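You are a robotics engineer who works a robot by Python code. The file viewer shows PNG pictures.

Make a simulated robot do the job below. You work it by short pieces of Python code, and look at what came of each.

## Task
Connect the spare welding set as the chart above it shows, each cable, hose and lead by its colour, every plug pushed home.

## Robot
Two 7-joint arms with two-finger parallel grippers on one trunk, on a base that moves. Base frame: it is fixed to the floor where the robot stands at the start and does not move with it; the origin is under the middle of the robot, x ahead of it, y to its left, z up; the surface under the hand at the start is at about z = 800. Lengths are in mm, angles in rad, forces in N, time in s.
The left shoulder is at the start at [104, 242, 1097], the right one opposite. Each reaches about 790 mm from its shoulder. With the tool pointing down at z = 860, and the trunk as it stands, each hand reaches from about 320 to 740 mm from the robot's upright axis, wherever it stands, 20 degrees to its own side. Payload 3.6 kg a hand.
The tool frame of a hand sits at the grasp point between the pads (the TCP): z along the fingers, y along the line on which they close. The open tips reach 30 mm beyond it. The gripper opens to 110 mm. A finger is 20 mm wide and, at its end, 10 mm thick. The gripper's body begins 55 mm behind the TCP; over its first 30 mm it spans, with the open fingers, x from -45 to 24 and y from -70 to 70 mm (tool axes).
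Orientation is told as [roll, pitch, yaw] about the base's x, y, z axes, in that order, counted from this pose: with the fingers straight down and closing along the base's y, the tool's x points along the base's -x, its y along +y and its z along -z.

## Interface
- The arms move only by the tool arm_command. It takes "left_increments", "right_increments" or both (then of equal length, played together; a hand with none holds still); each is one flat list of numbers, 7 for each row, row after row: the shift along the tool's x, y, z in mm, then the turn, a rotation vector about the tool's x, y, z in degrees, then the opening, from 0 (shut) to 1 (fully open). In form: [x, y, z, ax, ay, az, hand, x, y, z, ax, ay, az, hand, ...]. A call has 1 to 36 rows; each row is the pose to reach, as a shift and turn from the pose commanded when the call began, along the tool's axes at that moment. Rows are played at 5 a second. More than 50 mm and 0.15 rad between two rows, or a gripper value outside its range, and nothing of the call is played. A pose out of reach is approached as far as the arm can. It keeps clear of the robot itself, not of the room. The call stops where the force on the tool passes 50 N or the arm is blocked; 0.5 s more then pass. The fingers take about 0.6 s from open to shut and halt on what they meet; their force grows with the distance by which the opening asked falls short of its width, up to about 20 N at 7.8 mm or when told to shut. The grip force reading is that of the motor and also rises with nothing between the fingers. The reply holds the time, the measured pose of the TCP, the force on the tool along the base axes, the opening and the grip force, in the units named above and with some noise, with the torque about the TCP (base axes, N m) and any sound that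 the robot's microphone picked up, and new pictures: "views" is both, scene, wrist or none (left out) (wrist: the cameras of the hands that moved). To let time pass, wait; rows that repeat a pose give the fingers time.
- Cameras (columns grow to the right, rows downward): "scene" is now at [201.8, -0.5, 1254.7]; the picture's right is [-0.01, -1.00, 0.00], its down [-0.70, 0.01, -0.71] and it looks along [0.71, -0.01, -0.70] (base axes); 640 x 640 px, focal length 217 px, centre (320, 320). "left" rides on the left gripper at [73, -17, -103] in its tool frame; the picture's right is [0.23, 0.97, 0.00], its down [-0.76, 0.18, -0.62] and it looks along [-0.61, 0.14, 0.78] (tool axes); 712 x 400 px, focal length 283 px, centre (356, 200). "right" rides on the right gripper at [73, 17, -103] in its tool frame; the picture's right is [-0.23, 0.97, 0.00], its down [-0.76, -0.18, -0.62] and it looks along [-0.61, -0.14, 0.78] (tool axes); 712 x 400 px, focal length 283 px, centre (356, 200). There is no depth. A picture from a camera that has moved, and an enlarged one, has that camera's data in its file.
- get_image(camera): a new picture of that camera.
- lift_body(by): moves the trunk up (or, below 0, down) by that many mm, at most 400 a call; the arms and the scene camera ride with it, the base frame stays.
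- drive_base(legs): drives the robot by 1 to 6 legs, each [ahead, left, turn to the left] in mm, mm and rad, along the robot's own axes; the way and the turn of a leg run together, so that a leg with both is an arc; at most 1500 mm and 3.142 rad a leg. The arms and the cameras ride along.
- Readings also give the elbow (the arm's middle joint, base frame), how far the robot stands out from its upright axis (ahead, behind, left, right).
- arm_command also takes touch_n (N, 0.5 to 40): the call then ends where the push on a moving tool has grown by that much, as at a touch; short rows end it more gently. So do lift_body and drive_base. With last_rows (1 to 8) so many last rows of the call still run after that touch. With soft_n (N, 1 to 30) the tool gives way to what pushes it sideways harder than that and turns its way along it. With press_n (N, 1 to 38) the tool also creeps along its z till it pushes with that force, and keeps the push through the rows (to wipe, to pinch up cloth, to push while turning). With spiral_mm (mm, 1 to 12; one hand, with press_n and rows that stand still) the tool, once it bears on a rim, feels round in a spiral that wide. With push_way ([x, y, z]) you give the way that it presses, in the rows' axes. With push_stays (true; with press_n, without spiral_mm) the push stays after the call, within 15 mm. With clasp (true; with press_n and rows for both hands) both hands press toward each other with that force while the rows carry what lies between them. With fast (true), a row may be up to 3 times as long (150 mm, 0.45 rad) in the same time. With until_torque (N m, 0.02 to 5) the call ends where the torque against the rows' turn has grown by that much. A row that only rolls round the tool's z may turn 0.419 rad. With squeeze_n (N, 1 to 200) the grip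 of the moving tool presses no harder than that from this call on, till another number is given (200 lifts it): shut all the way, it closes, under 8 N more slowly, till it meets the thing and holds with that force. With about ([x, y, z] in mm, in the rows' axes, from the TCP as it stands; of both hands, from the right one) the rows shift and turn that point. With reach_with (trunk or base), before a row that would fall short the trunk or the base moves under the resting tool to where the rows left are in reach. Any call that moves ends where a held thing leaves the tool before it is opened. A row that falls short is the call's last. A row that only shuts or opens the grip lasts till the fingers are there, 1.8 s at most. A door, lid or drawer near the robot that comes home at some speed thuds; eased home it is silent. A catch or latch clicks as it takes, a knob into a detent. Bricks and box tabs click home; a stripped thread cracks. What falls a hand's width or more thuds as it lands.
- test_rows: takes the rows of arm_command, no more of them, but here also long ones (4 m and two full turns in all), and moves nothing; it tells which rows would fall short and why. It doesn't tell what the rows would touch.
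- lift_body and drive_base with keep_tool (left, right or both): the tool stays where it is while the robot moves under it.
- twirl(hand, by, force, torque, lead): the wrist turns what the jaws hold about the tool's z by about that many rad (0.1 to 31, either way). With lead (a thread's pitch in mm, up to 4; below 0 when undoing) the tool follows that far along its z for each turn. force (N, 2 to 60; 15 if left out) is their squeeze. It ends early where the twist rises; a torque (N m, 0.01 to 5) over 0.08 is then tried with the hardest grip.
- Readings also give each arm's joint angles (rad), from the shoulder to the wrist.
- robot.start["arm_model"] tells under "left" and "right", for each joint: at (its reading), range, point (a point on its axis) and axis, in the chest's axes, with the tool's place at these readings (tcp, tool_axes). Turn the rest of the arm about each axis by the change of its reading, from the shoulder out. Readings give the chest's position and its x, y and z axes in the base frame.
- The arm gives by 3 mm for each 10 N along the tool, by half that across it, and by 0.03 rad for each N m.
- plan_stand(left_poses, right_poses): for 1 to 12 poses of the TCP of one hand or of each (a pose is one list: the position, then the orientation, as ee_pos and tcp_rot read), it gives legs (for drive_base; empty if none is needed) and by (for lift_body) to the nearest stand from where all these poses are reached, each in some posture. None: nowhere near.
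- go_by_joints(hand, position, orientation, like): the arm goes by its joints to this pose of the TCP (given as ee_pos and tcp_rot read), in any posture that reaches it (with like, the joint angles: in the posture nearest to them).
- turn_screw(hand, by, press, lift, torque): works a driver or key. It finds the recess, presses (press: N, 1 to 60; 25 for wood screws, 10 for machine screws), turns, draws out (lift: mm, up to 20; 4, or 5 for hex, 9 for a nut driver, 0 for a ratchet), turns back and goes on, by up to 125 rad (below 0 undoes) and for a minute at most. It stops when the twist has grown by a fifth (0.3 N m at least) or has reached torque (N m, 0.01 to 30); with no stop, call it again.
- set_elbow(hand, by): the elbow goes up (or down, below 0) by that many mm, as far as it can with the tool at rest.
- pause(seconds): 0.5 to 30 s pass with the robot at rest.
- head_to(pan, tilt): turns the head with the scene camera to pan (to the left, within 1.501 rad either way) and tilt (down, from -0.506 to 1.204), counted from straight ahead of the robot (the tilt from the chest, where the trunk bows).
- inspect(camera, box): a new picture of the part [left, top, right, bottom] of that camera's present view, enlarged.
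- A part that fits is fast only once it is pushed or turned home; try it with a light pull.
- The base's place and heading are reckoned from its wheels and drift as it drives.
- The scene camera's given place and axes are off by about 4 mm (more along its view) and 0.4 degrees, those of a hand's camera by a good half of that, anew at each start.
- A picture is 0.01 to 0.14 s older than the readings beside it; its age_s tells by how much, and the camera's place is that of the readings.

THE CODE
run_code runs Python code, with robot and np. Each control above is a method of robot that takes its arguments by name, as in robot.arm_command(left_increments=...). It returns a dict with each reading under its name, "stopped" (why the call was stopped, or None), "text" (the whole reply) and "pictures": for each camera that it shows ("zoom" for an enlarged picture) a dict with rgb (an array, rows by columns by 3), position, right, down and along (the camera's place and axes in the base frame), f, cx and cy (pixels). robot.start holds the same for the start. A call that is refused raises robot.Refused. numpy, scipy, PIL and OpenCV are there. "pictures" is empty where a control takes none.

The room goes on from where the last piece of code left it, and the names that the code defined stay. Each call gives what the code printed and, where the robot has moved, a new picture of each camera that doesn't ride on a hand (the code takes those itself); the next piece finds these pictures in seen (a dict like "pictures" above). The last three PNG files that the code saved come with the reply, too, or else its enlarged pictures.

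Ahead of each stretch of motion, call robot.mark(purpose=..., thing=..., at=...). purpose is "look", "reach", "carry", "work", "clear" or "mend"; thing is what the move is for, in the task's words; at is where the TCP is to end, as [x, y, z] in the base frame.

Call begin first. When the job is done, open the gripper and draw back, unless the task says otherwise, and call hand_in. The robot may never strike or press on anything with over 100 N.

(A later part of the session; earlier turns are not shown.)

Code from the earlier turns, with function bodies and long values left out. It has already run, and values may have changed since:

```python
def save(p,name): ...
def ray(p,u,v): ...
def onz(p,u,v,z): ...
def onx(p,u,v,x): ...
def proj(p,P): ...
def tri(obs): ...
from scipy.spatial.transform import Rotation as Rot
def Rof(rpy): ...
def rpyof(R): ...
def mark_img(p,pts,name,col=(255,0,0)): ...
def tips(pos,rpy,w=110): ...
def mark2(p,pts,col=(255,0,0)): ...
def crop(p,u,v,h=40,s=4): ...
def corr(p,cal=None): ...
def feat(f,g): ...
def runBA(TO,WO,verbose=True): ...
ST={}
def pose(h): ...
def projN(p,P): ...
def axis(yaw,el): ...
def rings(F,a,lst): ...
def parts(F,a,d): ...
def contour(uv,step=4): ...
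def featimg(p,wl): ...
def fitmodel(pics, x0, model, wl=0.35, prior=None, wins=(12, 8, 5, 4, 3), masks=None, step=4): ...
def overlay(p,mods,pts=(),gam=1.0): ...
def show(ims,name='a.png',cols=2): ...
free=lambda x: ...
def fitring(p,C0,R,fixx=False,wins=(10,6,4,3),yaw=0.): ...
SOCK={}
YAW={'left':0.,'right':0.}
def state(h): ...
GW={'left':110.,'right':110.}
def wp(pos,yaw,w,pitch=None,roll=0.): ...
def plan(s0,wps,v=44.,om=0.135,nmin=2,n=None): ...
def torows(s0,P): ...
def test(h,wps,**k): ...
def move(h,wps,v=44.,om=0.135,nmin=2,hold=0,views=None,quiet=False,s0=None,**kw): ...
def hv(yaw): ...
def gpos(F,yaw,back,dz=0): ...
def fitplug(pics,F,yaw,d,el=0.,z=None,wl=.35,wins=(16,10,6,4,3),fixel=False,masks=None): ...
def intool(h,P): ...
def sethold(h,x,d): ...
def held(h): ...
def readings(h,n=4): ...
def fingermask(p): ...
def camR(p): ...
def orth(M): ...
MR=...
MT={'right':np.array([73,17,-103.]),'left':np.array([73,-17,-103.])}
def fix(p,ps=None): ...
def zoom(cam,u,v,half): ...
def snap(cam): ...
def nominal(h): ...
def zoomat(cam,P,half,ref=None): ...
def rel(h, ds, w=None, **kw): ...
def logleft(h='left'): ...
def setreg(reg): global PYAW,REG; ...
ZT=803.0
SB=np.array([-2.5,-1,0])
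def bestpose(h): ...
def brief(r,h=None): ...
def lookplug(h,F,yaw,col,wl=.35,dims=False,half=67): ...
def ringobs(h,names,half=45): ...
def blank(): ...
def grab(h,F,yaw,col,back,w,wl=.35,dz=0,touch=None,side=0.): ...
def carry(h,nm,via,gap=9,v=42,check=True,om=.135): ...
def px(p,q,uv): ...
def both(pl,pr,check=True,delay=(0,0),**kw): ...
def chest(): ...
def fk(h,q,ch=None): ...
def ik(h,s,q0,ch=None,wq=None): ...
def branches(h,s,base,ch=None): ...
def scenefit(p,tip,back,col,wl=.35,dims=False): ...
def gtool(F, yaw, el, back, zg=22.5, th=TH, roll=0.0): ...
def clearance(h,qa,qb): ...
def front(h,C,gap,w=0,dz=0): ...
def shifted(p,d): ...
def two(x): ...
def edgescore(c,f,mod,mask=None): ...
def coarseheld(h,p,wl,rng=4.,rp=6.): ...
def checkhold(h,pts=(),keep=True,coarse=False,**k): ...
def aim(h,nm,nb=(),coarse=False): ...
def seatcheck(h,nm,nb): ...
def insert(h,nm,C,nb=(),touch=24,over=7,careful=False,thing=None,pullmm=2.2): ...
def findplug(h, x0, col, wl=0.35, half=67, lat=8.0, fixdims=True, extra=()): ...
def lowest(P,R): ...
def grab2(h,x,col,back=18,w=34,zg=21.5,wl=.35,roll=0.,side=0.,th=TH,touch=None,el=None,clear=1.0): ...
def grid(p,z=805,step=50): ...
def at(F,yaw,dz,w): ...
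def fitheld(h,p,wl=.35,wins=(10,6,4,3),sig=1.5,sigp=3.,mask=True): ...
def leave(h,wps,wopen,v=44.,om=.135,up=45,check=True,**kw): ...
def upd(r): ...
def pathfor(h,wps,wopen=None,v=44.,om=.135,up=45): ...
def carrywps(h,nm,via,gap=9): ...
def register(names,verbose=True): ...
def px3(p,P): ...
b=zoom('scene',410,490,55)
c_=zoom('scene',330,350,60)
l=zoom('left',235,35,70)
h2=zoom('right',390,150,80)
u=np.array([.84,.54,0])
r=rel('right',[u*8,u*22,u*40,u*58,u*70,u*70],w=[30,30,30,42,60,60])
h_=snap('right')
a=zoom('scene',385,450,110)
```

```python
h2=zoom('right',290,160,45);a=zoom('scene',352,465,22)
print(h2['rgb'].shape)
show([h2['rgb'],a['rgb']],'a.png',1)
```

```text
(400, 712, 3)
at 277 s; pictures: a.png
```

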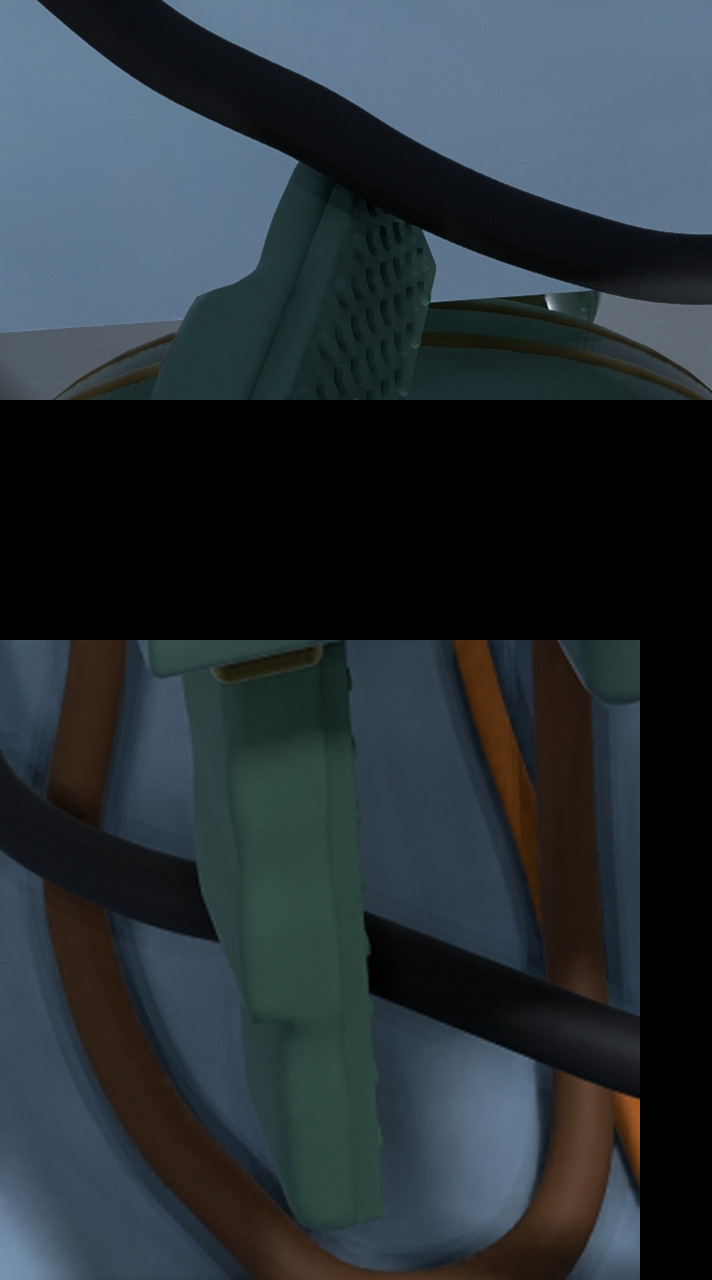

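```python
s=state('right');print(s)
a=s.copy();a[5]+=.35;a[6]=85;a[2]+=2
b=a.copy();b[2]+=30
c_=b.copy();c_[:3]+=[25,-10,45];c_[5]-=.3;c_[6]=50
robot.mark(purpose='mend',thing='black cable caught on the finger',at=c_[:3].tolist())
r=move('right',[a,b,c_],v=25,om=.1)
h_=snap('right');a=zoom('scene',385,430,100)
show([h_['rgb'],a['rgb']],'a.png',1)
```

```text
[485.4  243.8  876.6    0.    -0.44   3.37  60.  ]
right t 278.9 pos [509.8, 232.7, 955.5] rot [-0.005, -0.433, -2.862] F [0.3, 0.3, -0.2]  w 49.2 gf 0.6 q [2.18, 0.39, -1.99, 1.85, 2.79, -1.76, -1.61] elb [497.1, -7.3, 1216.1]
   rows 10 err [-0.6 -1.1  1.9]
at 279 s; pictures: scene, a.png
```

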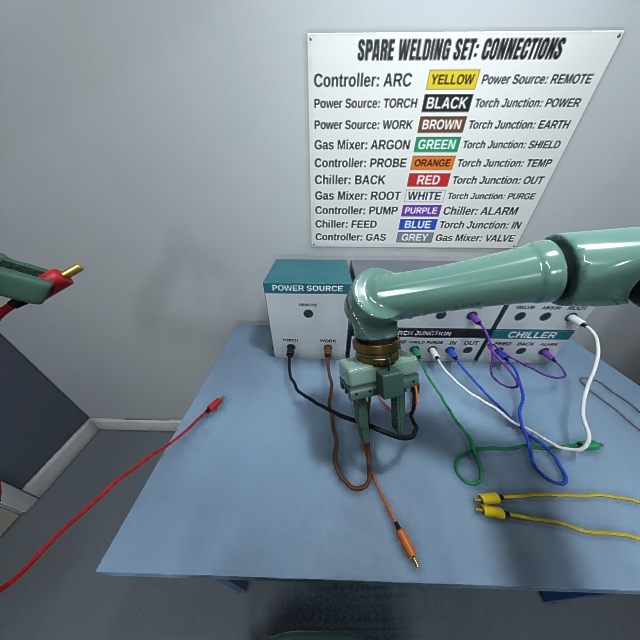

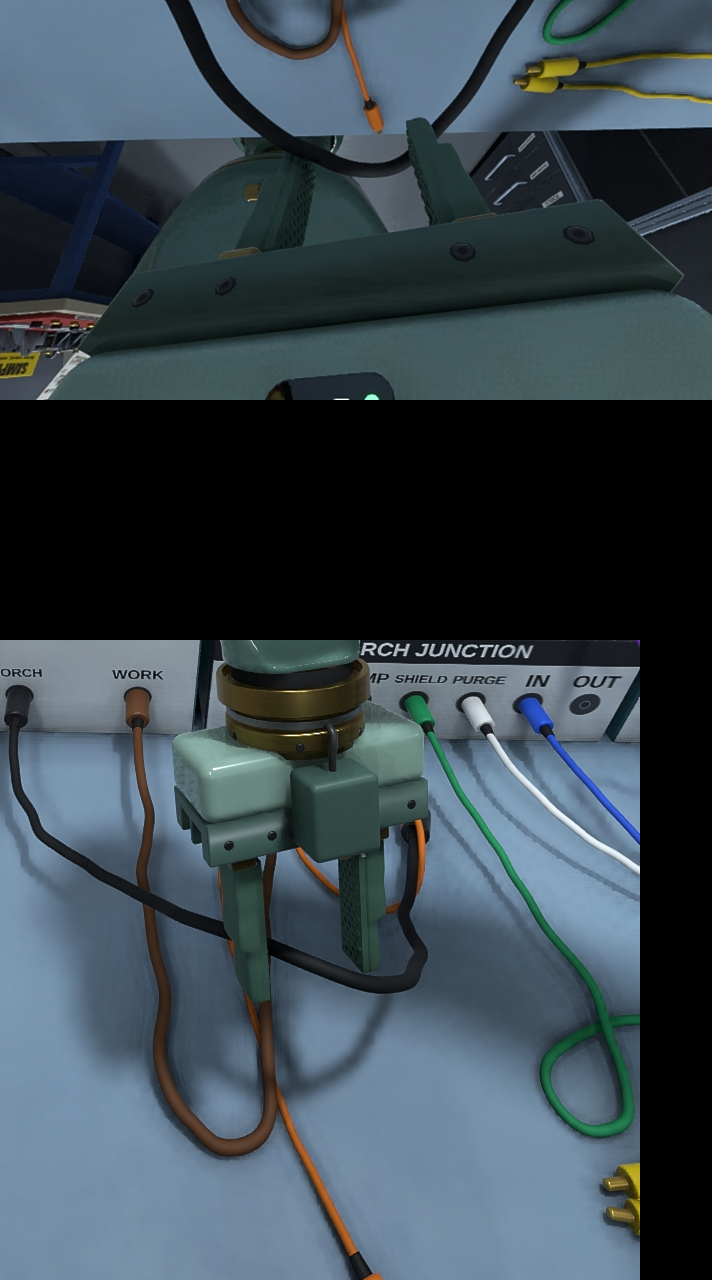

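```python
bestpose('right')
h2=zoom('right',295,160,60);a=zoom('scene',368,425,22);l=snap('left')
show([h2['rgb'],a['rgb'],l['rgb']],'a.png',1)
P,R=pose('right');print(P,R)
c=corr(a)
for nm,v in dict(tipL_rear=[10,-25,30],tipL_front=[-10,-25,30],tipR_rear=[10,25,30],tipR_front=[-10,25,30],padL_rear=[10,-25,0],padL_front=[-10,-25,0]).items():
    X=P+R@np.array(v,float);print(nm,X,projN(c,X[None]-SB),projN(corr(h2),X[None]))
```

```text
[510.08 232.87 956.08] [[ 0.87  0.27 -0.41]
 [ 0.25 -0.96 -0.11]
 [-0.42 -0.   -0.91]]
tipL_rear [499.82 256.1  924.77] [[261.83 465.7 ]] [[396.44 126.98]]
tipL_front [482.37 251.12 933.17] [[340.62 587.67]] [[435.51 233.49]]
tipR_rear [513.45 208.   924.53] [[654.13 359.47]] [[717.88  57.56]]
tipR_front [496.   203.01 932.94] [[751.95 471.98]] [[733.   174.55]]
padL_rear [511.99 259.42 951.99] [[244.72 230.49]] [[365.19 230.88]]
padL_front [494.54 254.43 960.39] [[323.78 340.96]] [[413.87 346.57]]
at 279 s; pictures: a.png
```

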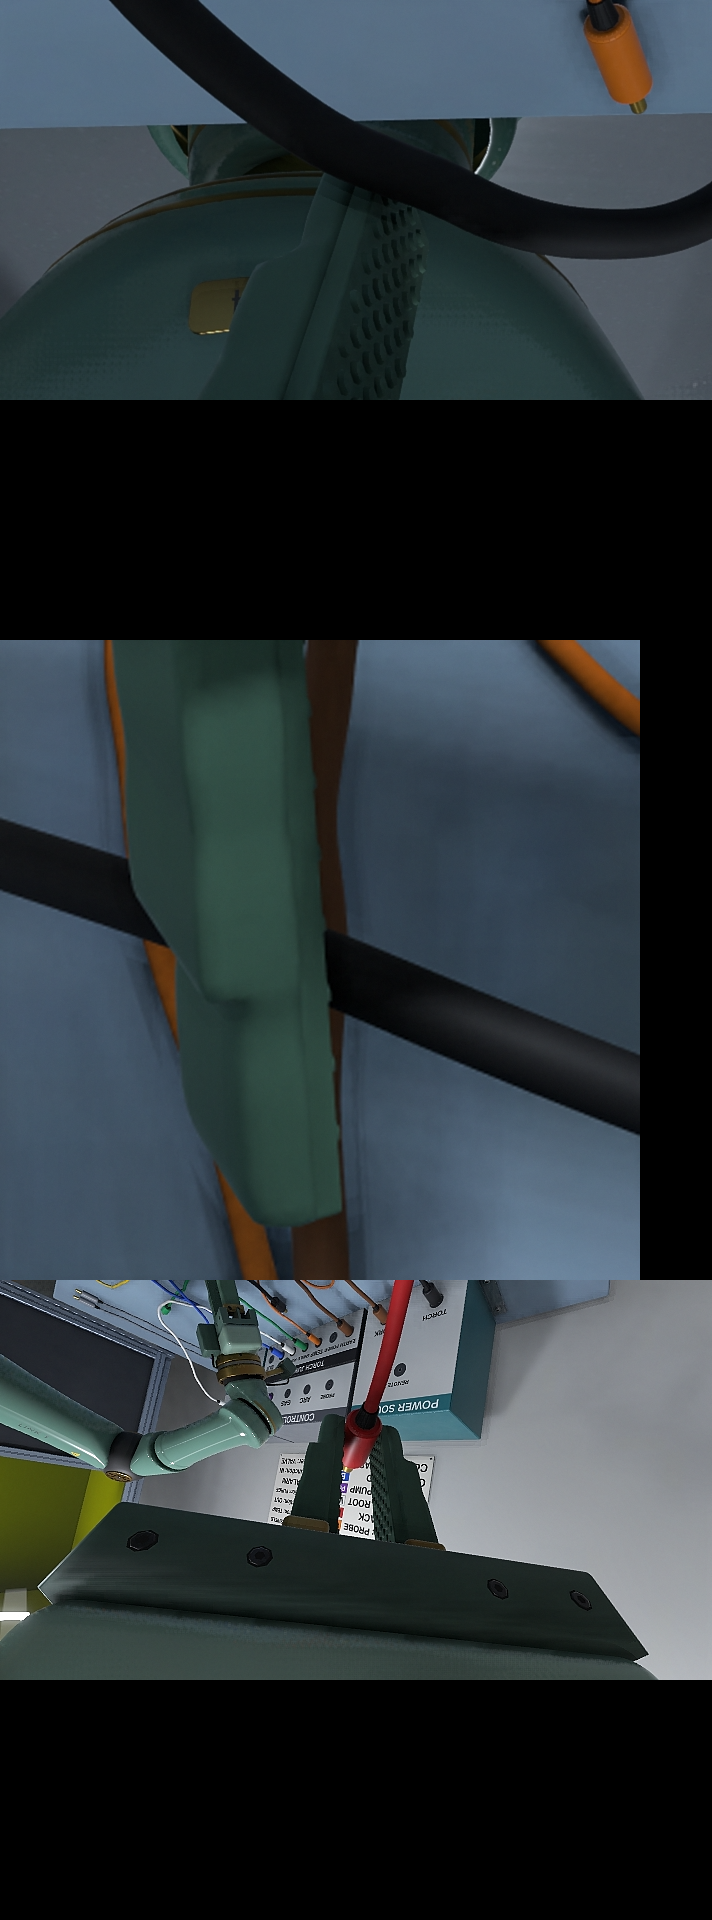

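```python
s=state('right')
a=s.copy();a[:3]=[510,240,915];a[5]+=.45;a[6]=90
b=a.copy();b[:3]=[505,245,890];b[5]+=.55;b[6]=100
t=test('right',[a,b],v=25,om=.12)
if 'every row is in reach' in t['text']:
    robot.mark(purpose='mend',thing='black cable caught on the finger',at=b[:3].tolist())
    r=move('right',[a,b],v=25,om=.12)
    h_=snap('right');a=zoom('scene',385,430,100)
    show([h_['rgb'],a['rgb']],'a.png',1)
```

```text
10 every row is in reach
right t 281.4 pos [505.6, 244.8, 889.3] rot [-0.003, -0.444, -1.87] F [0.0, 0.2, -0.2]  w 99.3 gf 0.0 q [2.0, 0.21, -1.92, 1.91, 2.49, -2.0, -2.11] elb [526.0, 51.6, 1157.4]
   rows 10 err [ 0.6 -0.2 -0.7]
at 281 s; pictures: scene, a.png
```

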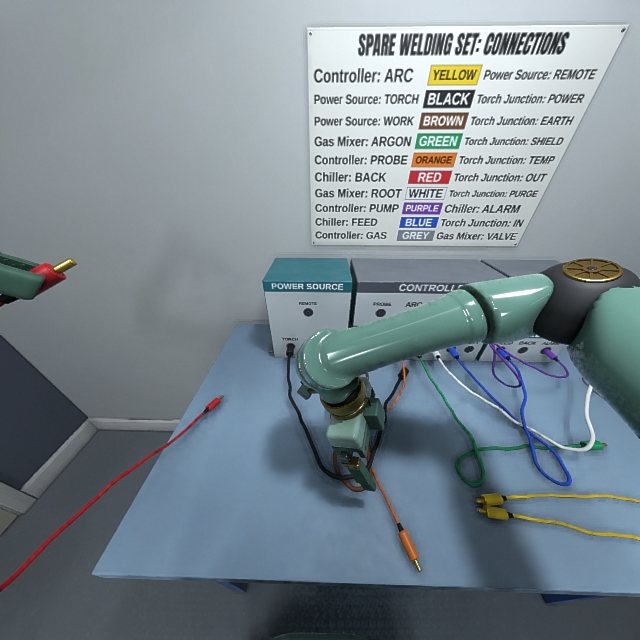

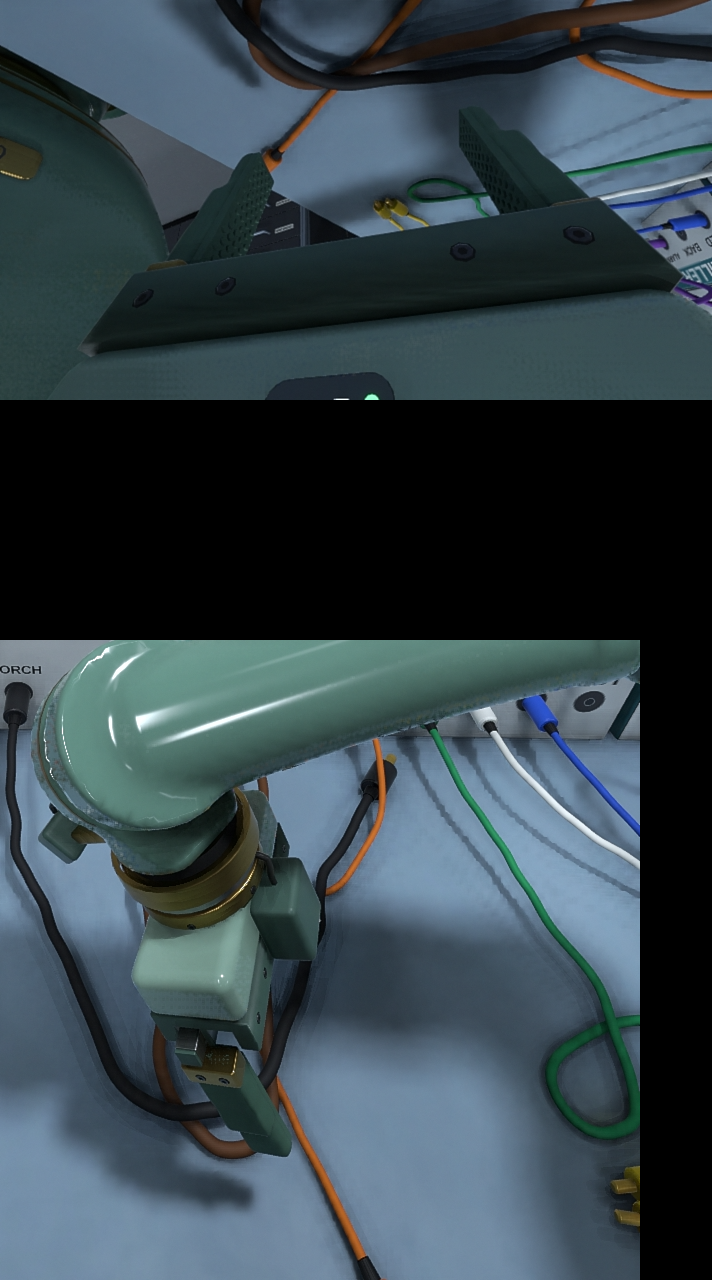

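```python
k=zoom('scene',398,385,25);l=zoom('left',290,25,50)
show([k['rgb'],l['rgb']],'a.png',1)
```

```text
at 281 s; pictures: a.png
```

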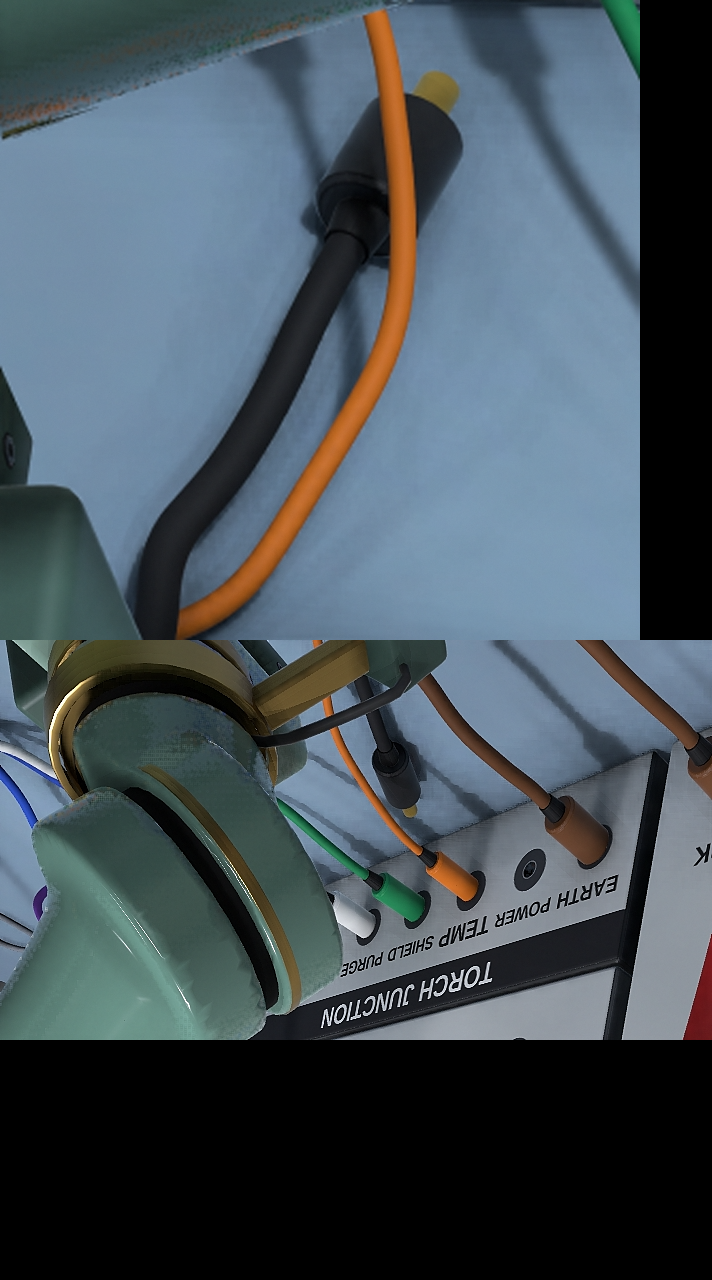

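```python
Fk,yk,d,m=scenefit(k,(445,85),(365,208),'black',wl=1.)
show([overlay(k,[m])],'a.png',1)
ck=corr(k);cl=corr(l)
print('black cable',[np.round(onz(ck,*uv,808)+SB) .tolist() for uv in ((345,250),(300,340),(260,420),(170,540),(155,620))])
# orange strand: match scene rays with the left camera's trace
tr=np.array([(425,215),(400,195),(375,165),(350,125),(335,90),(325,55),(315,5)],float)
tt=np.linspace(0,len(tr)-1,200);trd=np.c_[np.interp(tt,range(len(tr)),tr[:,0]),np.interp(tt,range(len(tr)),tr[:,1])]
for uv in ((375,20),(392,100),(402,200),(400,300),(375,380),(320,480),(250,585)):
    best=None
    for z in np.arange(804,860,.5):
        X=onz(ck,*uv,z)+SB;q=projN(cl,X[None])[0];e=np.linalg.norm(trd-q,axis=1).min()
        if best is None or e<best[0]: best=(e,X)
    print(uv,best[1],round(best[0],1))
print(projN(cl,np.array([Fk,SOCK['TEMP'],SOCK['POWER']])))
```

```text
black F [744.66  91.32 813.92] yaw -36.0 e 0.55 104
black cable [[716.0, 113.0, 808.0], [692.0, 129.0, 808.0], [672.0, 143.0, 808.0], [644.0, 167.0, 808.0], [626.0, 174.0, 808.0]]
(375, 20) [742.26 108.43 850.5 ] 0.3
(392, 100) [722.58 109.86 847.  ] 0.2
(402, 200) [701.73 112.45 840.  ] 0.7
(400, 300) [684.07 116.02 830.5 ] 0.4
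(375, 380) [669.56 123.84 824.  ] 0.4
(320, 480) [650.9  138.47 817.5 ] 0.6
(250, 585) [626.27 158.62 819.5 ] 31.1
[[402.24 153.06]
 [471.74 251.84]
 [530.26 231.22]]
at 281 s; pictures: a.png
```

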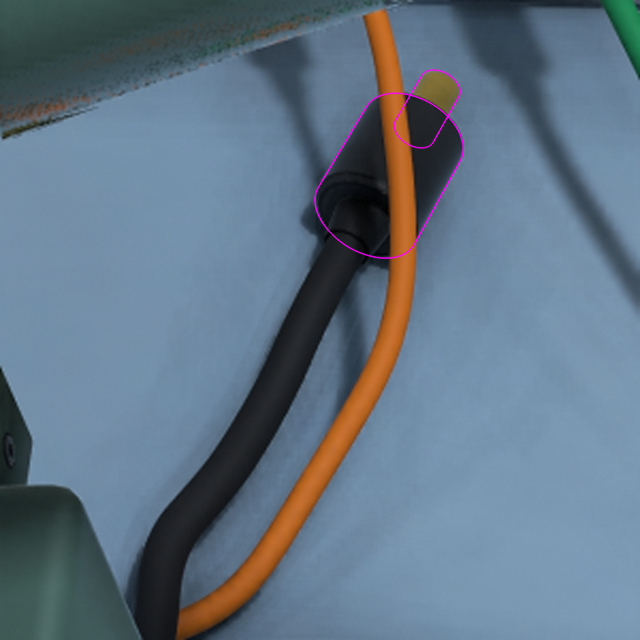

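```python
s0=state('right');print(s0)
yk2=np.radians(-39);G=np.array([657,156,810.])
Rg=Rof([0,-.2,yk2]);Pg=G-Rg[:,2]*24
pre=wp(Pg+[0,0,55],yk2,20,pitch=.2)
wps=[wp([525,235,945],4.2,60),wp([590,200,965],2.0,30,pitch=.35),wp([635,170,935],0,20,pitch=.25),pre]
P=plan(s0,wps,v=44,om=.19);rows=torows(s0,P);print(len(P))
t=robot.test_rows(right_increments=rows)['text'];print(t)
if 'every row is in reach' in t:
    robot.mark(purpose='mend',thing='black plug that was pulled out of POWER',at=pre[:3].tolist())
    r=move('right',wps,v=44,om=.19,fast=True)
    bestpose('right');h_=snap('right');h2=zoomat('right',G,90);a=zoom('scene',385,410,60)
    show([h_['rgb'],h2['rgb']],'a.png',1);show([a['rgb']],'b.png',1)
```

```text
[505.6  244.8  889.3   -0.    -0.44   4.41 100.  ]
29
right hand would fall short: row 18, 19, 20, 21, 22, 23, 24, 25, 26, 27, 28, 29 (row 18: joint 6, 7 at its end (1 is at the shoulder); short by 4.0 mm and 1.833 rad; another posture of the arm reaches the last pose; with reach_with the robot looks for a place from which the rows are in reach)
at 281 s; pictures: scene
```

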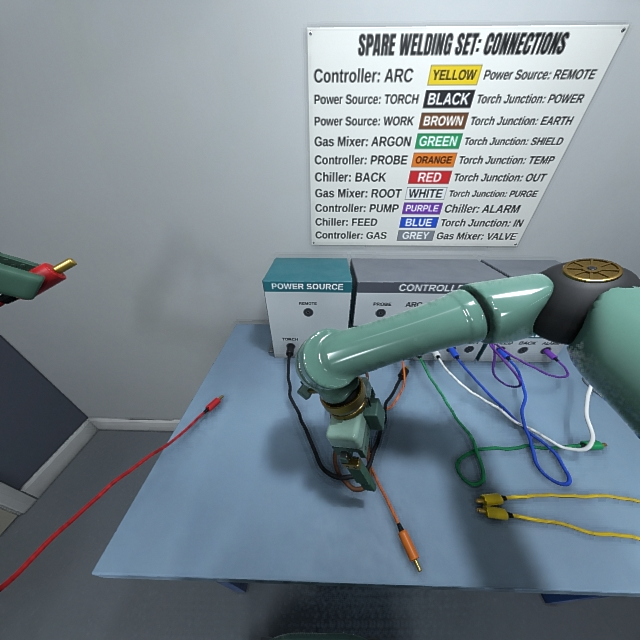

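```python
def torows(s0,P):
    Rs=Rof(s0[3:6]);rows=[];prev=np.zeros(3)
    for p in P:
        rv=Rot.from_matrix(Rs.T@Rof(p[3:6])).as_rotvec();n=np.linalg.norm(rv)
        if n>1e-6:
            alt=rv-2*np.pi*rv/n
            if np.linalg.norm(alt-prev)<np.linalg.norm(rv-prev): rv=alt
        prev=rv
        rows+=list(Rs.T@(p[:3]-s0[:3]))+list(np.degrees(rv))+[float(np.clip(p[6]/110.,0,1))]
    return [float(round(x,4)) for x in rows]
rows=torows(s0,P);print(np.array(rows).reshape(-1,7)[14:22])
print(robot.test_rows(right_increments=rows)['text'])
q=np.array(ST['right_joint angles'])
for w in P[::3]:
    q,e=ik('right',w,q);print(w[:3],round(w[5],2),q,round(e,2))
```

```text
[[-49.96  99.67 -59.93  57.47   2.26 139.06   0.26]
 [-50.82 104.75 -58.44  61.02   1.7  149.36   0.25]
 [-51.45 109.64 -56.41  64.46   0.94 159.7    0.23]
 [-51.87 114.41 -53.88  67.8   -0.07 170.06   0.22]
 [-52.07 119.1  -50.87  71.03  -1.38 180.45   0.21]
 [-52.07 123.78 -47.41  74.13  -3.05 190.86   0.2 ]
 [-51.86 128.5  -43.52  77.08  -5.17 201.29   0.19]
 [-51.46 133.31 -39.23  79.89  -7.85 211.72   0.19]]
every row is in reach
[510.36 242.41 904.39] 4.37 [ 2.02  0.22 -1.9   1.9   2.55 -2.03 -2.08] 0.0
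[540.21 227.06 952.12] 3.88 [ 2.1   0.34 -1.87  1.76  2.76 -2.06 -1.83] 0.0
[559.11 217.23 959.84] 3.31 [ 2.1   0.45 -1.88  1.71  2.79 -1.92 -1.52] 0.0
[573.02 209.8  963.64] 2.74 [ 2.12  0.58 -1.89  1.75  2.72 -1.71 -1.16] 0.0
[585.91 202.45 964.94] 2.17 [ 2.14  0.7  -1.89  1.84  2.55 -1.48 -0.72] 0.0
[599.7  193.88 963.61] 1.6 [ 2.15  0.78 -1.89  1.95  2.32 -1.33 -0.14] 0.0
[612.09 185.45 957.28] 1.03 [ 2.15  0.79 -1.9   2.03  2.08 -1.3   0.55] 0.0
[624.31 177.   946.47] 0.46 [ 2.14  0.74 -1.91  2.04  1.94 -1.4   1.25] 0.0
[637.84 168.23 930.75] -0.11 [ 2.11  0.66 -1.92  1.96  1.95 -1.54  1.87] 0.0
[651.85 159.85 892.8 ] -0.63 [ 2.04  0.58 -1.97  1.82  1.97 -1.58  2.35] 0.0
at 281 s; pictures: scene
```

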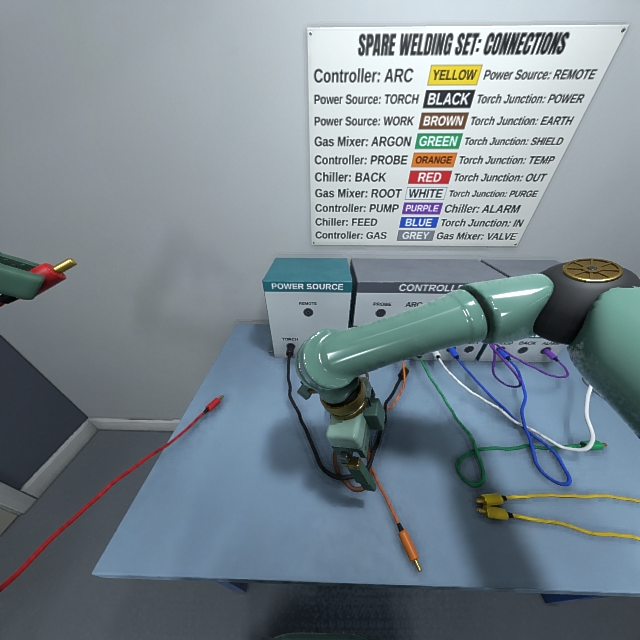

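```python
robot.mark(purpose='mend',thing='black plug that was pulled out of POWER',at=pre[:3].tolist())
r=move('right',wps,v=44,om=.19,fast=True)
bestpose('right');h_=snap('right');h2=zoomat('right',G,90);a=zoom('scene',385,410,60)
show([h_['rgb'],overlay(h2,[],[G])],'a.png',1);show([a['rgb']],'b.png',1)
```

```text
right t 287.7 pos [654.1, 158.6, 889.3] rot [0.003, -0.198, -0.679] F [0.5, -0.6, 0.4]  w 20.0 gf 0.1 q [2.21, 0.49, -2.22, 1.81, 2.02, -1.33, 2.29] elb [490.7, -39.8, 1201.9]
   rows 29 err [ 0.81 -0.4   0.78]
at 288 s; pictures: scene, a.png, b.png
```

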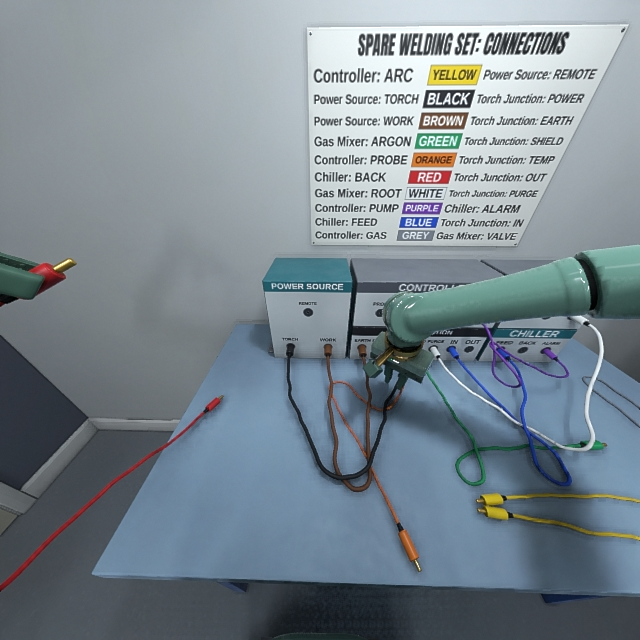

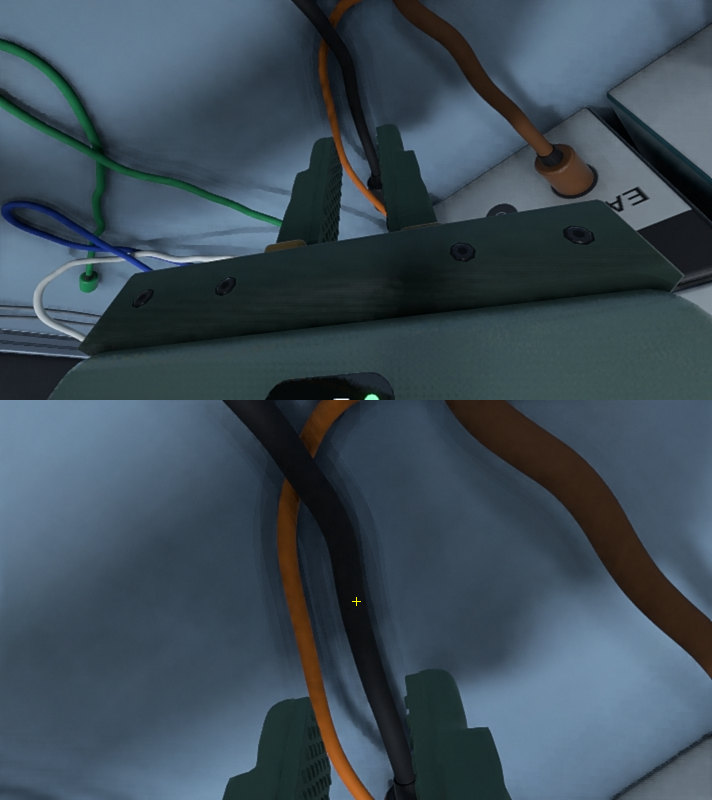

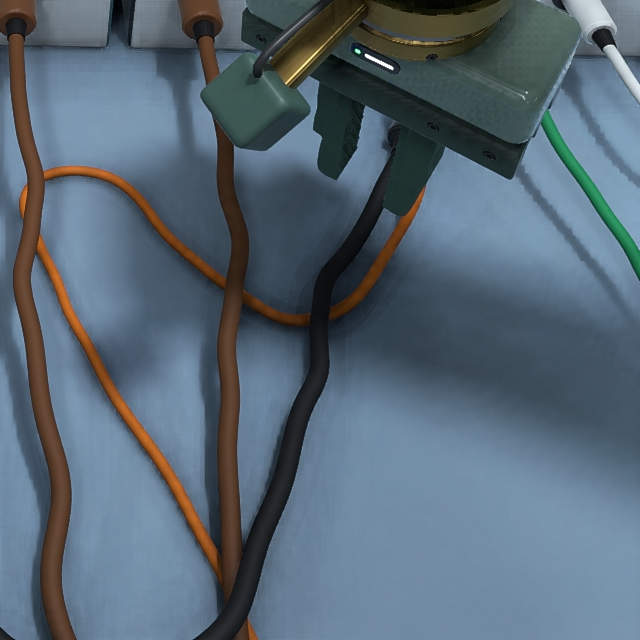

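```python
def match(pa,uvs,pb,tr,sa=SB,sb=0,zs=np.arange(804,860,.25)):
    ca,cb=corr(pa),corr(pb);tr=np.array(tr,float)
    tt=np.linspace(0,len(tr)-1,600);trd=np.c_[np.interp(tt,range(len(tr)),tr[:,0]),np.interp(tt,range(len(tr)),tr[:,1])];out=[]
    for uv in uvs:
        best=None
        for z in zs:
            X=onz(ca,*uv,z)+sa;q=projN(cb,(X-sb)[None])[0];e=np.linalg.norm(trd-q,axis=1).min()
            if best is None or e<best[0]: best=(e,X)
        out.append(best[1]);print(uv,best[1],round(best[0],1))
    return np.array(out)
blk=[(250,0),(295,55),(333,110),(347,150),(356,200),(372,265),(392,330),(403,380)]
org=[(340,0),(305,50),(289,95),(288,140),(296,200),(312,270),(328,340),(355,395)]
print('black');Bk=match(k,[(345,250),(322,295),(300,340),(282,380),(260,420),(220,480),(170,540)],h2,blk)
print('orange');Or=match(k,[(402,200),(400,300),(375,380),(350,430),(320,480),(285,540),(250,585)],h2,org)
```

```text
black
(345, 250) [706.84 118.1  818.5 ] 0.2
(322, 295) [699.47 123.81 813.  ] 0.1
(300, 340) [691.21 129.76 808.75] 0.2
(282, 380) [683.61 134.84 805.5 ] 0.2
(260, 420) [674.43 141.52 804.5 ] 0.3
(220, 480) [660.15 153.08 804.25] 0.1
(170, 540) [643.6  167.47 808.  ] 0.1
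orange
(402, 200) [689.8 119.  853.5] 38.2
(400, 300) [681.8  117.31 833.25] 0.1
(375, 380) [668.97 124.17 824.75] 0.3
(350, 430) [662.01 129.69 818.25] 0.2
(320, 480) [653.28 137.15 814.25] 0.4
(285, 540) [643.92 145.24 808.25] 0.3
(250, 585) [636.48 153.17 804.5 ] 0.2
at 288 s; pictures: none, as the robot has not moved
```

```python
G=np.array([666.5,148.,807.5]);yk2=np.radians(-38.5)
Rg=Rof([0,-.06,yk2]);Pg=G-Rg[:,2]*25+Rg[:,1]*2.5
Pg[2]+=ZT+.8-lowest(Pg,Rg);print(Pg)
s0=state('right');t=wp(Pg,yk2,15.5,pitch=.06);a=t.copy();a[2]+=28
robot.mark(purpose='mend',thing='black cable behind its loose plug',at=Pg.tolist())
P=np.vstack([plan(s0,[a],v=22,om=.1)]+[np.r_[t[:2],t[2]+dz,t[3:]] for dz in (20,13,8,4,1.5,0)])
r=upd(robot.arm_command(right_increments=torows(s0,P),touch_n=5));brief(r,'right');GW['right']=15.5;YAW['right']=yk2
bestpose('right');h2=zoomat('right',G,80)
show([snap('right')['rgb'],overlay(h2,[],[G])],'a.png',1)
```

```text
[666.88 150.89 831.55]
right t 291.0 pos [667.5, 150.0, 835.1] rot [-0.003, -0.06, -0.672] F [2.1, -0.1, 1.1]  w 15.2 gf 0.0 q [2.04, 0.52, -2.18, 1.65, 2.06, -1.28, 2.09] elb [505.3, -45.8, 1158.8]
  STOP: stopped in row 9 (right hand): the force on the tool changed by as much as was asked; the commanded pose now lies on the row's line, as far along as the tool got []
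at 291 s; pictures: scene, a.png
```

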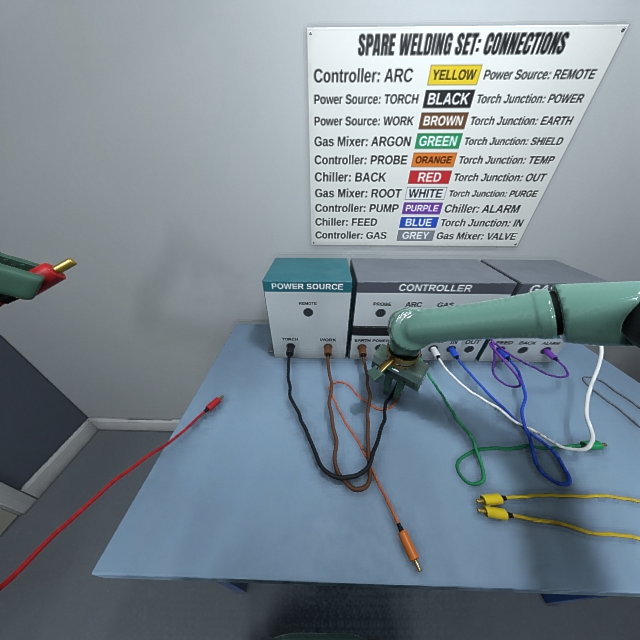

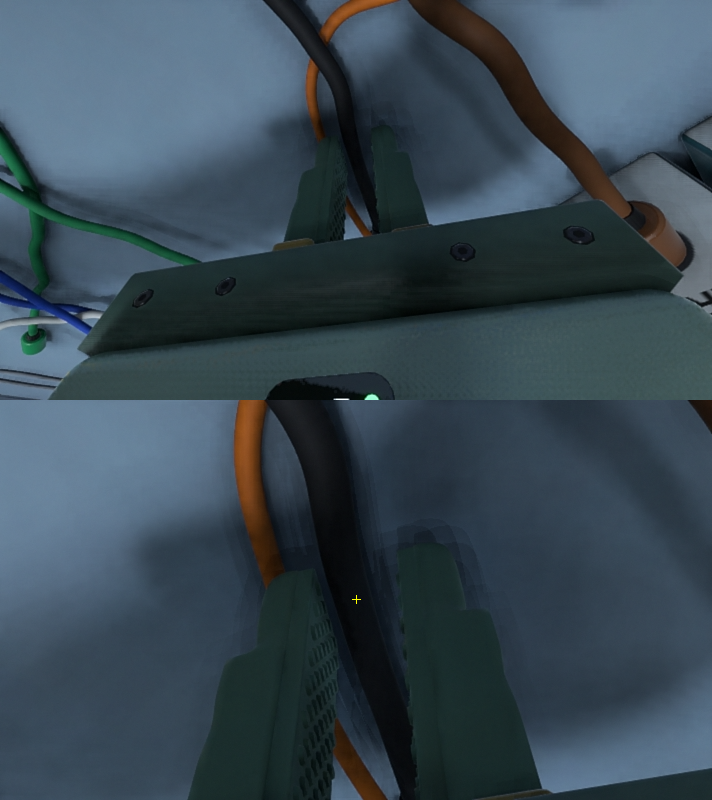

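```python
P0,R0=pose('right');ey=R0[:,1];dz=Pg[2]-P0[2]
r=rel('right',[ey*1+[0,0,2.5],ey*5+[0,0,2.5],ey*8+[0,0,1],ey*8+[0,0,dz/2],ey*8+[0,0,dz]],touch_n=6)
bestpose('right');h2=zoomat('right',G+ey*8,80)
if not r['stopped']:
    r=rel('right',[[0,0,0]],w=0)
    h3=zoomat('right',G+ey*8,80)
    show([h2['rgb'],h3['rgb']],'a.png',1)
else: show([h2['rgb']],'a.png',1)
```

```text
right t 292.6 pos [666.0, 157.8, 835.8] rot [-0.001, -0.059, -0.672] F [1.9, -0.6, 1.6] None M [-0.06, -0.05, 0.05] w 15.3 | stopped in row 5 (right hand): the force on the tool changed by as much as was asked; the commanded pose now lies on the row's line, as far along as the tool got []
at 293 s; pictures: scene, a.png
```

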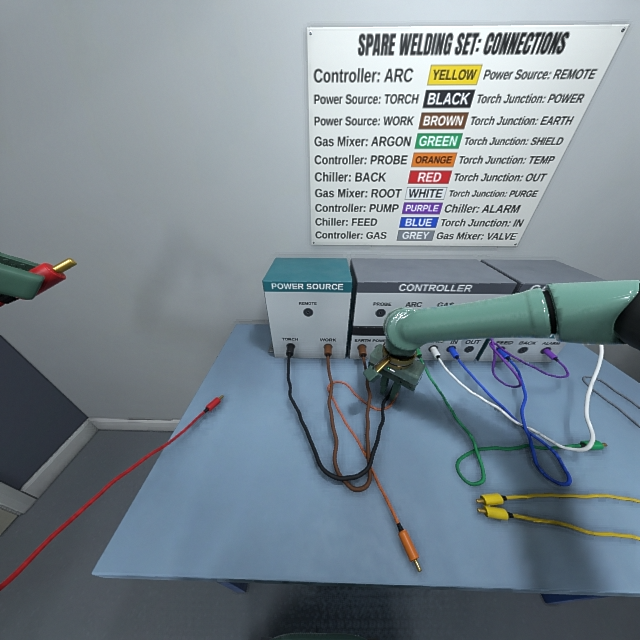

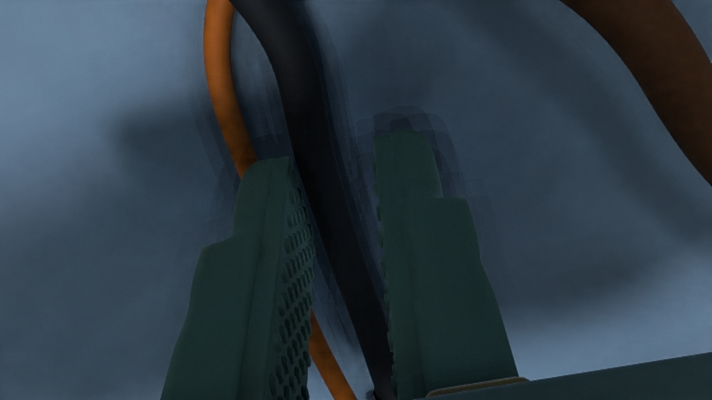

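```python
a=zoom('scene',378,435,30);show([a['rgb']],'b.png',1)
c=corr(a);g=a['rgb'].astype(float).sum(2)
for v in range(120,620,60):
    row=g[v];idx=np.where(row<200)[0]
    seg=np.split(idx,np.where(np.diff(idx)>1)[0]+1)
    print(v,[(int(s_[0]),int(s_[-1]),(onz(c,s_.mean(),v,807)+SB)[:2].round(1).tolist()) for s_ in seg if len(s_)>8])
```

```text
120 [(186, 202, [605.5, 223.0]), (341, 391, [606.3, 185.2])]
180 [(193, 207, [591.7, 223.8]), (222, 230, [591.8, 218.2]), (341, 388, [592.4, 188.5])]
240 [(175, 207, [578.3, 227.8]), (221, 230, [578.5, 220.5]), (317, 364, [579.0, 196.4])]
300 [(171, 202, [565.6, 230.7]), (216, 226, [565.8, 223.6]), (298, 349, [566.2, 202.5])]
360 [(72, 80, [553.0, 254.8]), (170, 205, [553.5, 232.3]), (217, 227, [553.6, 225.4]), (285, 340, [554.0, 207.1])]
420 [(106, 114, [541.5, 249.4]), (173, 209, [541.8, 233.4]), (220, 232, [542.0, 226.5]), (270, 324, [542.3, 212.5])]
480 [(137, 145, [530.4, 244.8]), (171, 212, [530.6, 235.0]), (223, 235, [530.8, 227.8]), (247, 302, [531.0, 219.0])]
540 [(169, 179, [519.8, 240.0]), (185, 218, [519.9, 234.8]), (220, 283, [520.1, 225.3])]
600 [(185, 268, [509.7, 231.8])]
at 293 s; pictures: b.png
```

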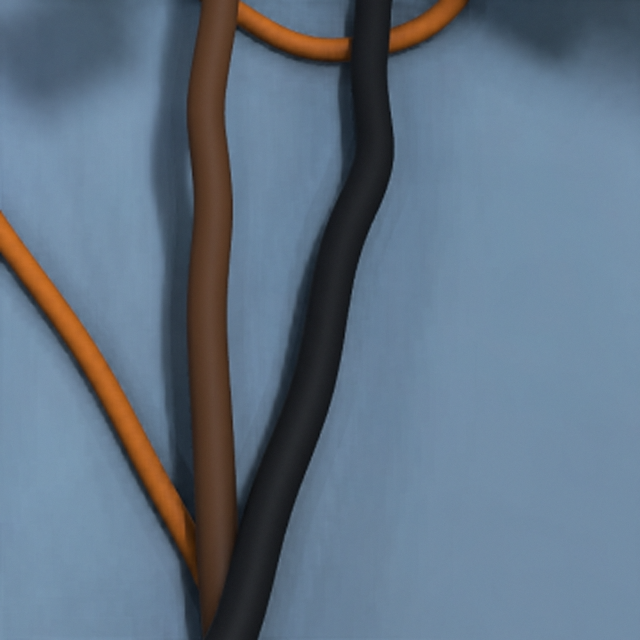

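```python
G=np.array([596.,187.,809.]);yk2=np.radians(-16)
Rg=Rof([0,-.06,yk2]);Pg=G-Rg[:,2]*25
s0=state('right');a=s0.copy();a[2]+=38;a[:2]-=ey[:2]*5;a[6]=17
pre=wp(Pg+[0,0,38],yk2,22,pitch=.06)
robot.mark(purpose='mend',thing='black cable behind its loose plug',at=Pg.tolist())
r=move('right',[a,wp([630,172,885],-.45,22,pitch=.06),pre],v=25)
bestpose('right');h2=zoomat('right',G,80)
show([snap('right')['rgb'],overlay(h2,[],[G])],'a.png',1)
```

```text
right t 294.7 pos [589.5, 162.6, 872.6] rot [0.026, -0.078, -0.62] F [-0.1, 0.8, 1.3]  w 21.6 gf 0.0 q [2.2, 0.6, -2.21, 2.03, 1.97, -1.27, 2.32] elb [477.8, -70.2, 1193.4]
   rows 7 err [ -4.24 -26.1    0.76]
at 295 s; pictures: scene, a.png
```

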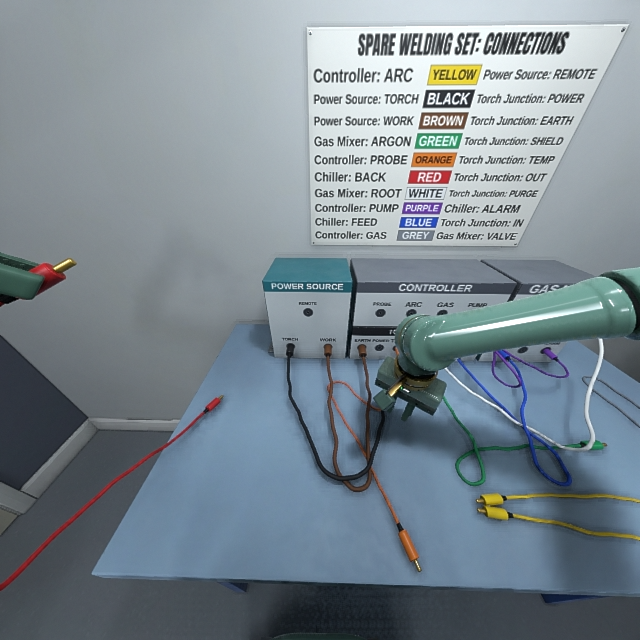

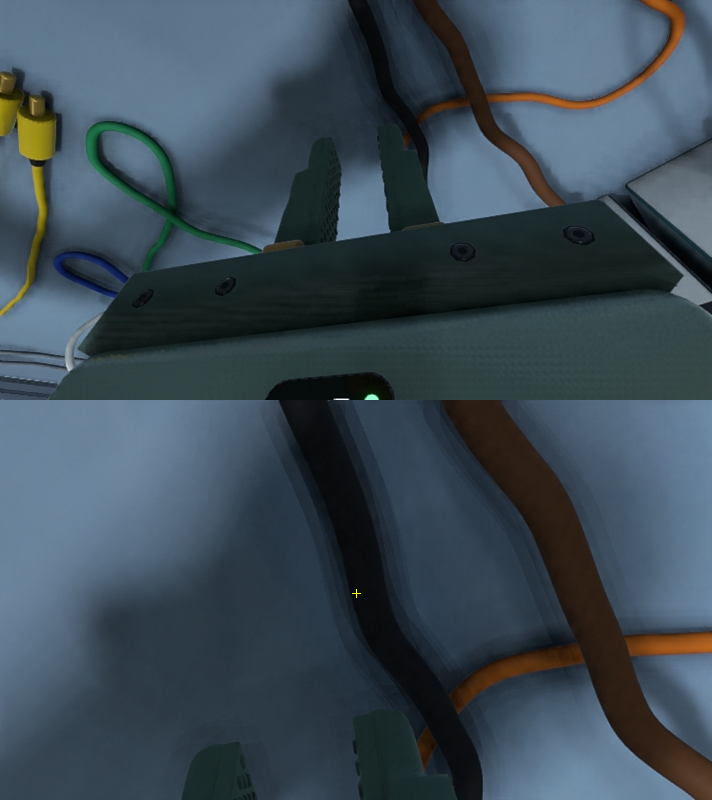

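```python
print(r['text'][-700:])
YAW['right']=-.62
for pt in (.06,.2,.3,.436):
    Rg=Rof([0,-pt,yk2]);Pg=G-Rg[:,2]*25
    print(pt);test('right',[wp(Pg+[0,0,25],yk2,22,pitch=pt),wp(Pg,yk2,22,pitch=pt)],v=22,om=.1)
```

```text
left_elbow: [259.8, 870.9, 1153.2]
right_ee_pos: [589.5, 162.6, 872.6]
right_tcp_rot: [0.026, -0.078, -0.62]
right_contact_force: [-0.1, 0.8, 1.3]
right_moment: [-0.01, -0.02, -0.01]
right_grip_width: 21.6
right_grip_force: 0.0
right_joint angles: [2.196, 0.6, -2.208, 2.03, 1.97, -1.272, 2.318]
right_elbow: [477.8, -70.2, 1193.4]
right joints allow a turn about the tool's z of: [0.873, -5.585]
trunk travel left (down, up): [-224.0, 539.0]
robot x, y, heading: [116.0, 323.4, 0.016]
stands out: [519.0, 310.0, 616.0, 473.0]
chest position: [198.1, 323.0, 1109.6]
chest axes: [[0.9743, 0.0145, -0.2249], [-0.0149, 0.9999, 0.0], [0.2249, 0.0034, 0.9744]]
head pan, tilt: [0.0, 0.602]
stops so far: 1
0.06
4 every row is in reach
0.2
5 every row is in reach
0.3
5 every row is in reach
0.436
7 every row is in reach
at 295 s; pictures: scene
```

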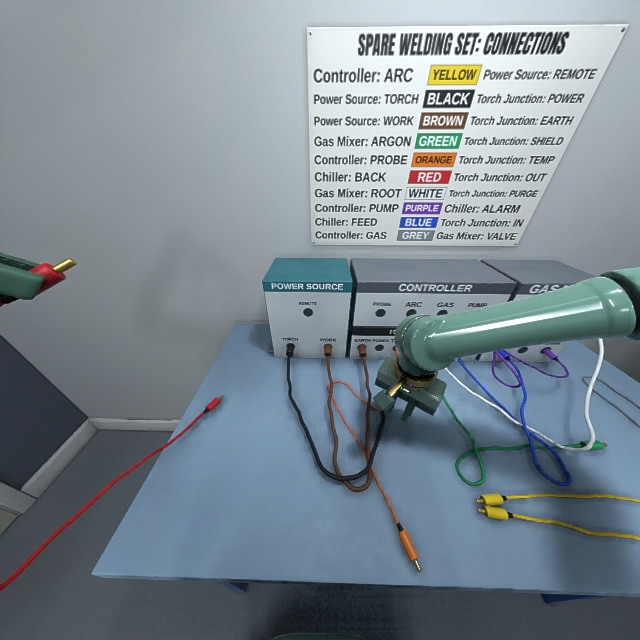

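```python
print('s0',s0,'a',a,'pre',pre)
print(np.array(torows(s0,plan(s0,[a,wp([630,172,885],-.45,22,pitch=.06),pre],v=25))).reshape(-1,7))
p=robot.get_image(camera='right')['pictures']['right'];R_=camR(p)@MR['right'].T;print(p['position']-R_@MT['right'],rpyof(R_))
```

```text
s0 [666.03 158.66 835.72  -0.01  -0.03  -0.34  15.5 ] a [662.92 154.75 873.72  -0.01  -0.03  -0.34  17.  ] pre [593.74 188.7  871.84   0.    -0.06  -0.28  22.  ]
[[ -2.09  -0.88  -8.32   0.     0.     0.     0.14]
 [ -4.85  -2.75 -27.44   0.     0.     0.     0.15]
 [  3.81 -10.01 -45.35  -0.29  -0.49   2.48   0.17]
 [ 23.61 -21.35 -51.67  -0.71  -1.32   6.43   0.2 ]
 [ 43.57 -33.81 -50.18  -0.98  -1.28   3.86   0.2 ]
 [ 56.57 -42.17 -44.48  -1.48  -1.17  -1.21   0.2 ]
 [ 60.53 -44.76 -42.02  -1.67  -1.12  -3.2    0.2 ]]
[589.15 162.99 873.58] [ 0.01 -0.03  0.05]
at 295 s; pictures: none, as the robot has not moved
```

```python
R0=np.diag([-1.,1,-1]);upd(r);bestpose('right');print(state('right'))
p=robot.get_image(camera='right')['pictures']['right'];R_=camR(p)@MR['right'].T;print(p['position']-R_@MT['right'],rpyof(R_))
# names that the helpers rely on
import types
used=set()
for nme,fn in list(globals().items()):
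    if isinstance(fn,types.FunctionType):
        def walk(co):
            used.update(co.co_names)
            for cc in co.co_consts:
                if isinstance(cc,types.CodeType): walk(cc)
        walk(fn.__code__)
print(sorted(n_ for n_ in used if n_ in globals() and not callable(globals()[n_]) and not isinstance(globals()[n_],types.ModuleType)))
h2=zoomat('right',G,80);a=zoom('scene',378,435,30)
show([overlay(h2,[],[G]),a['rgb']],'a.png',1)
```

```text
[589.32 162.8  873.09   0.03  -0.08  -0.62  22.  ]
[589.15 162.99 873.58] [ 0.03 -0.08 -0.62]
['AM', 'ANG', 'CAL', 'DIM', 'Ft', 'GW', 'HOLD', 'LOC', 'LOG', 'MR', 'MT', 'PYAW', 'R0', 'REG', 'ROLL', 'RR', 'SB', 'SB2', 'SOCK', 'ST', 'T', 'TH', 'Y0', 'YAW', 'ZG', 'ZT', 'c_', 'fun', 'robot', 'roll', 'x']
at 295 s; pictures: a.png
```

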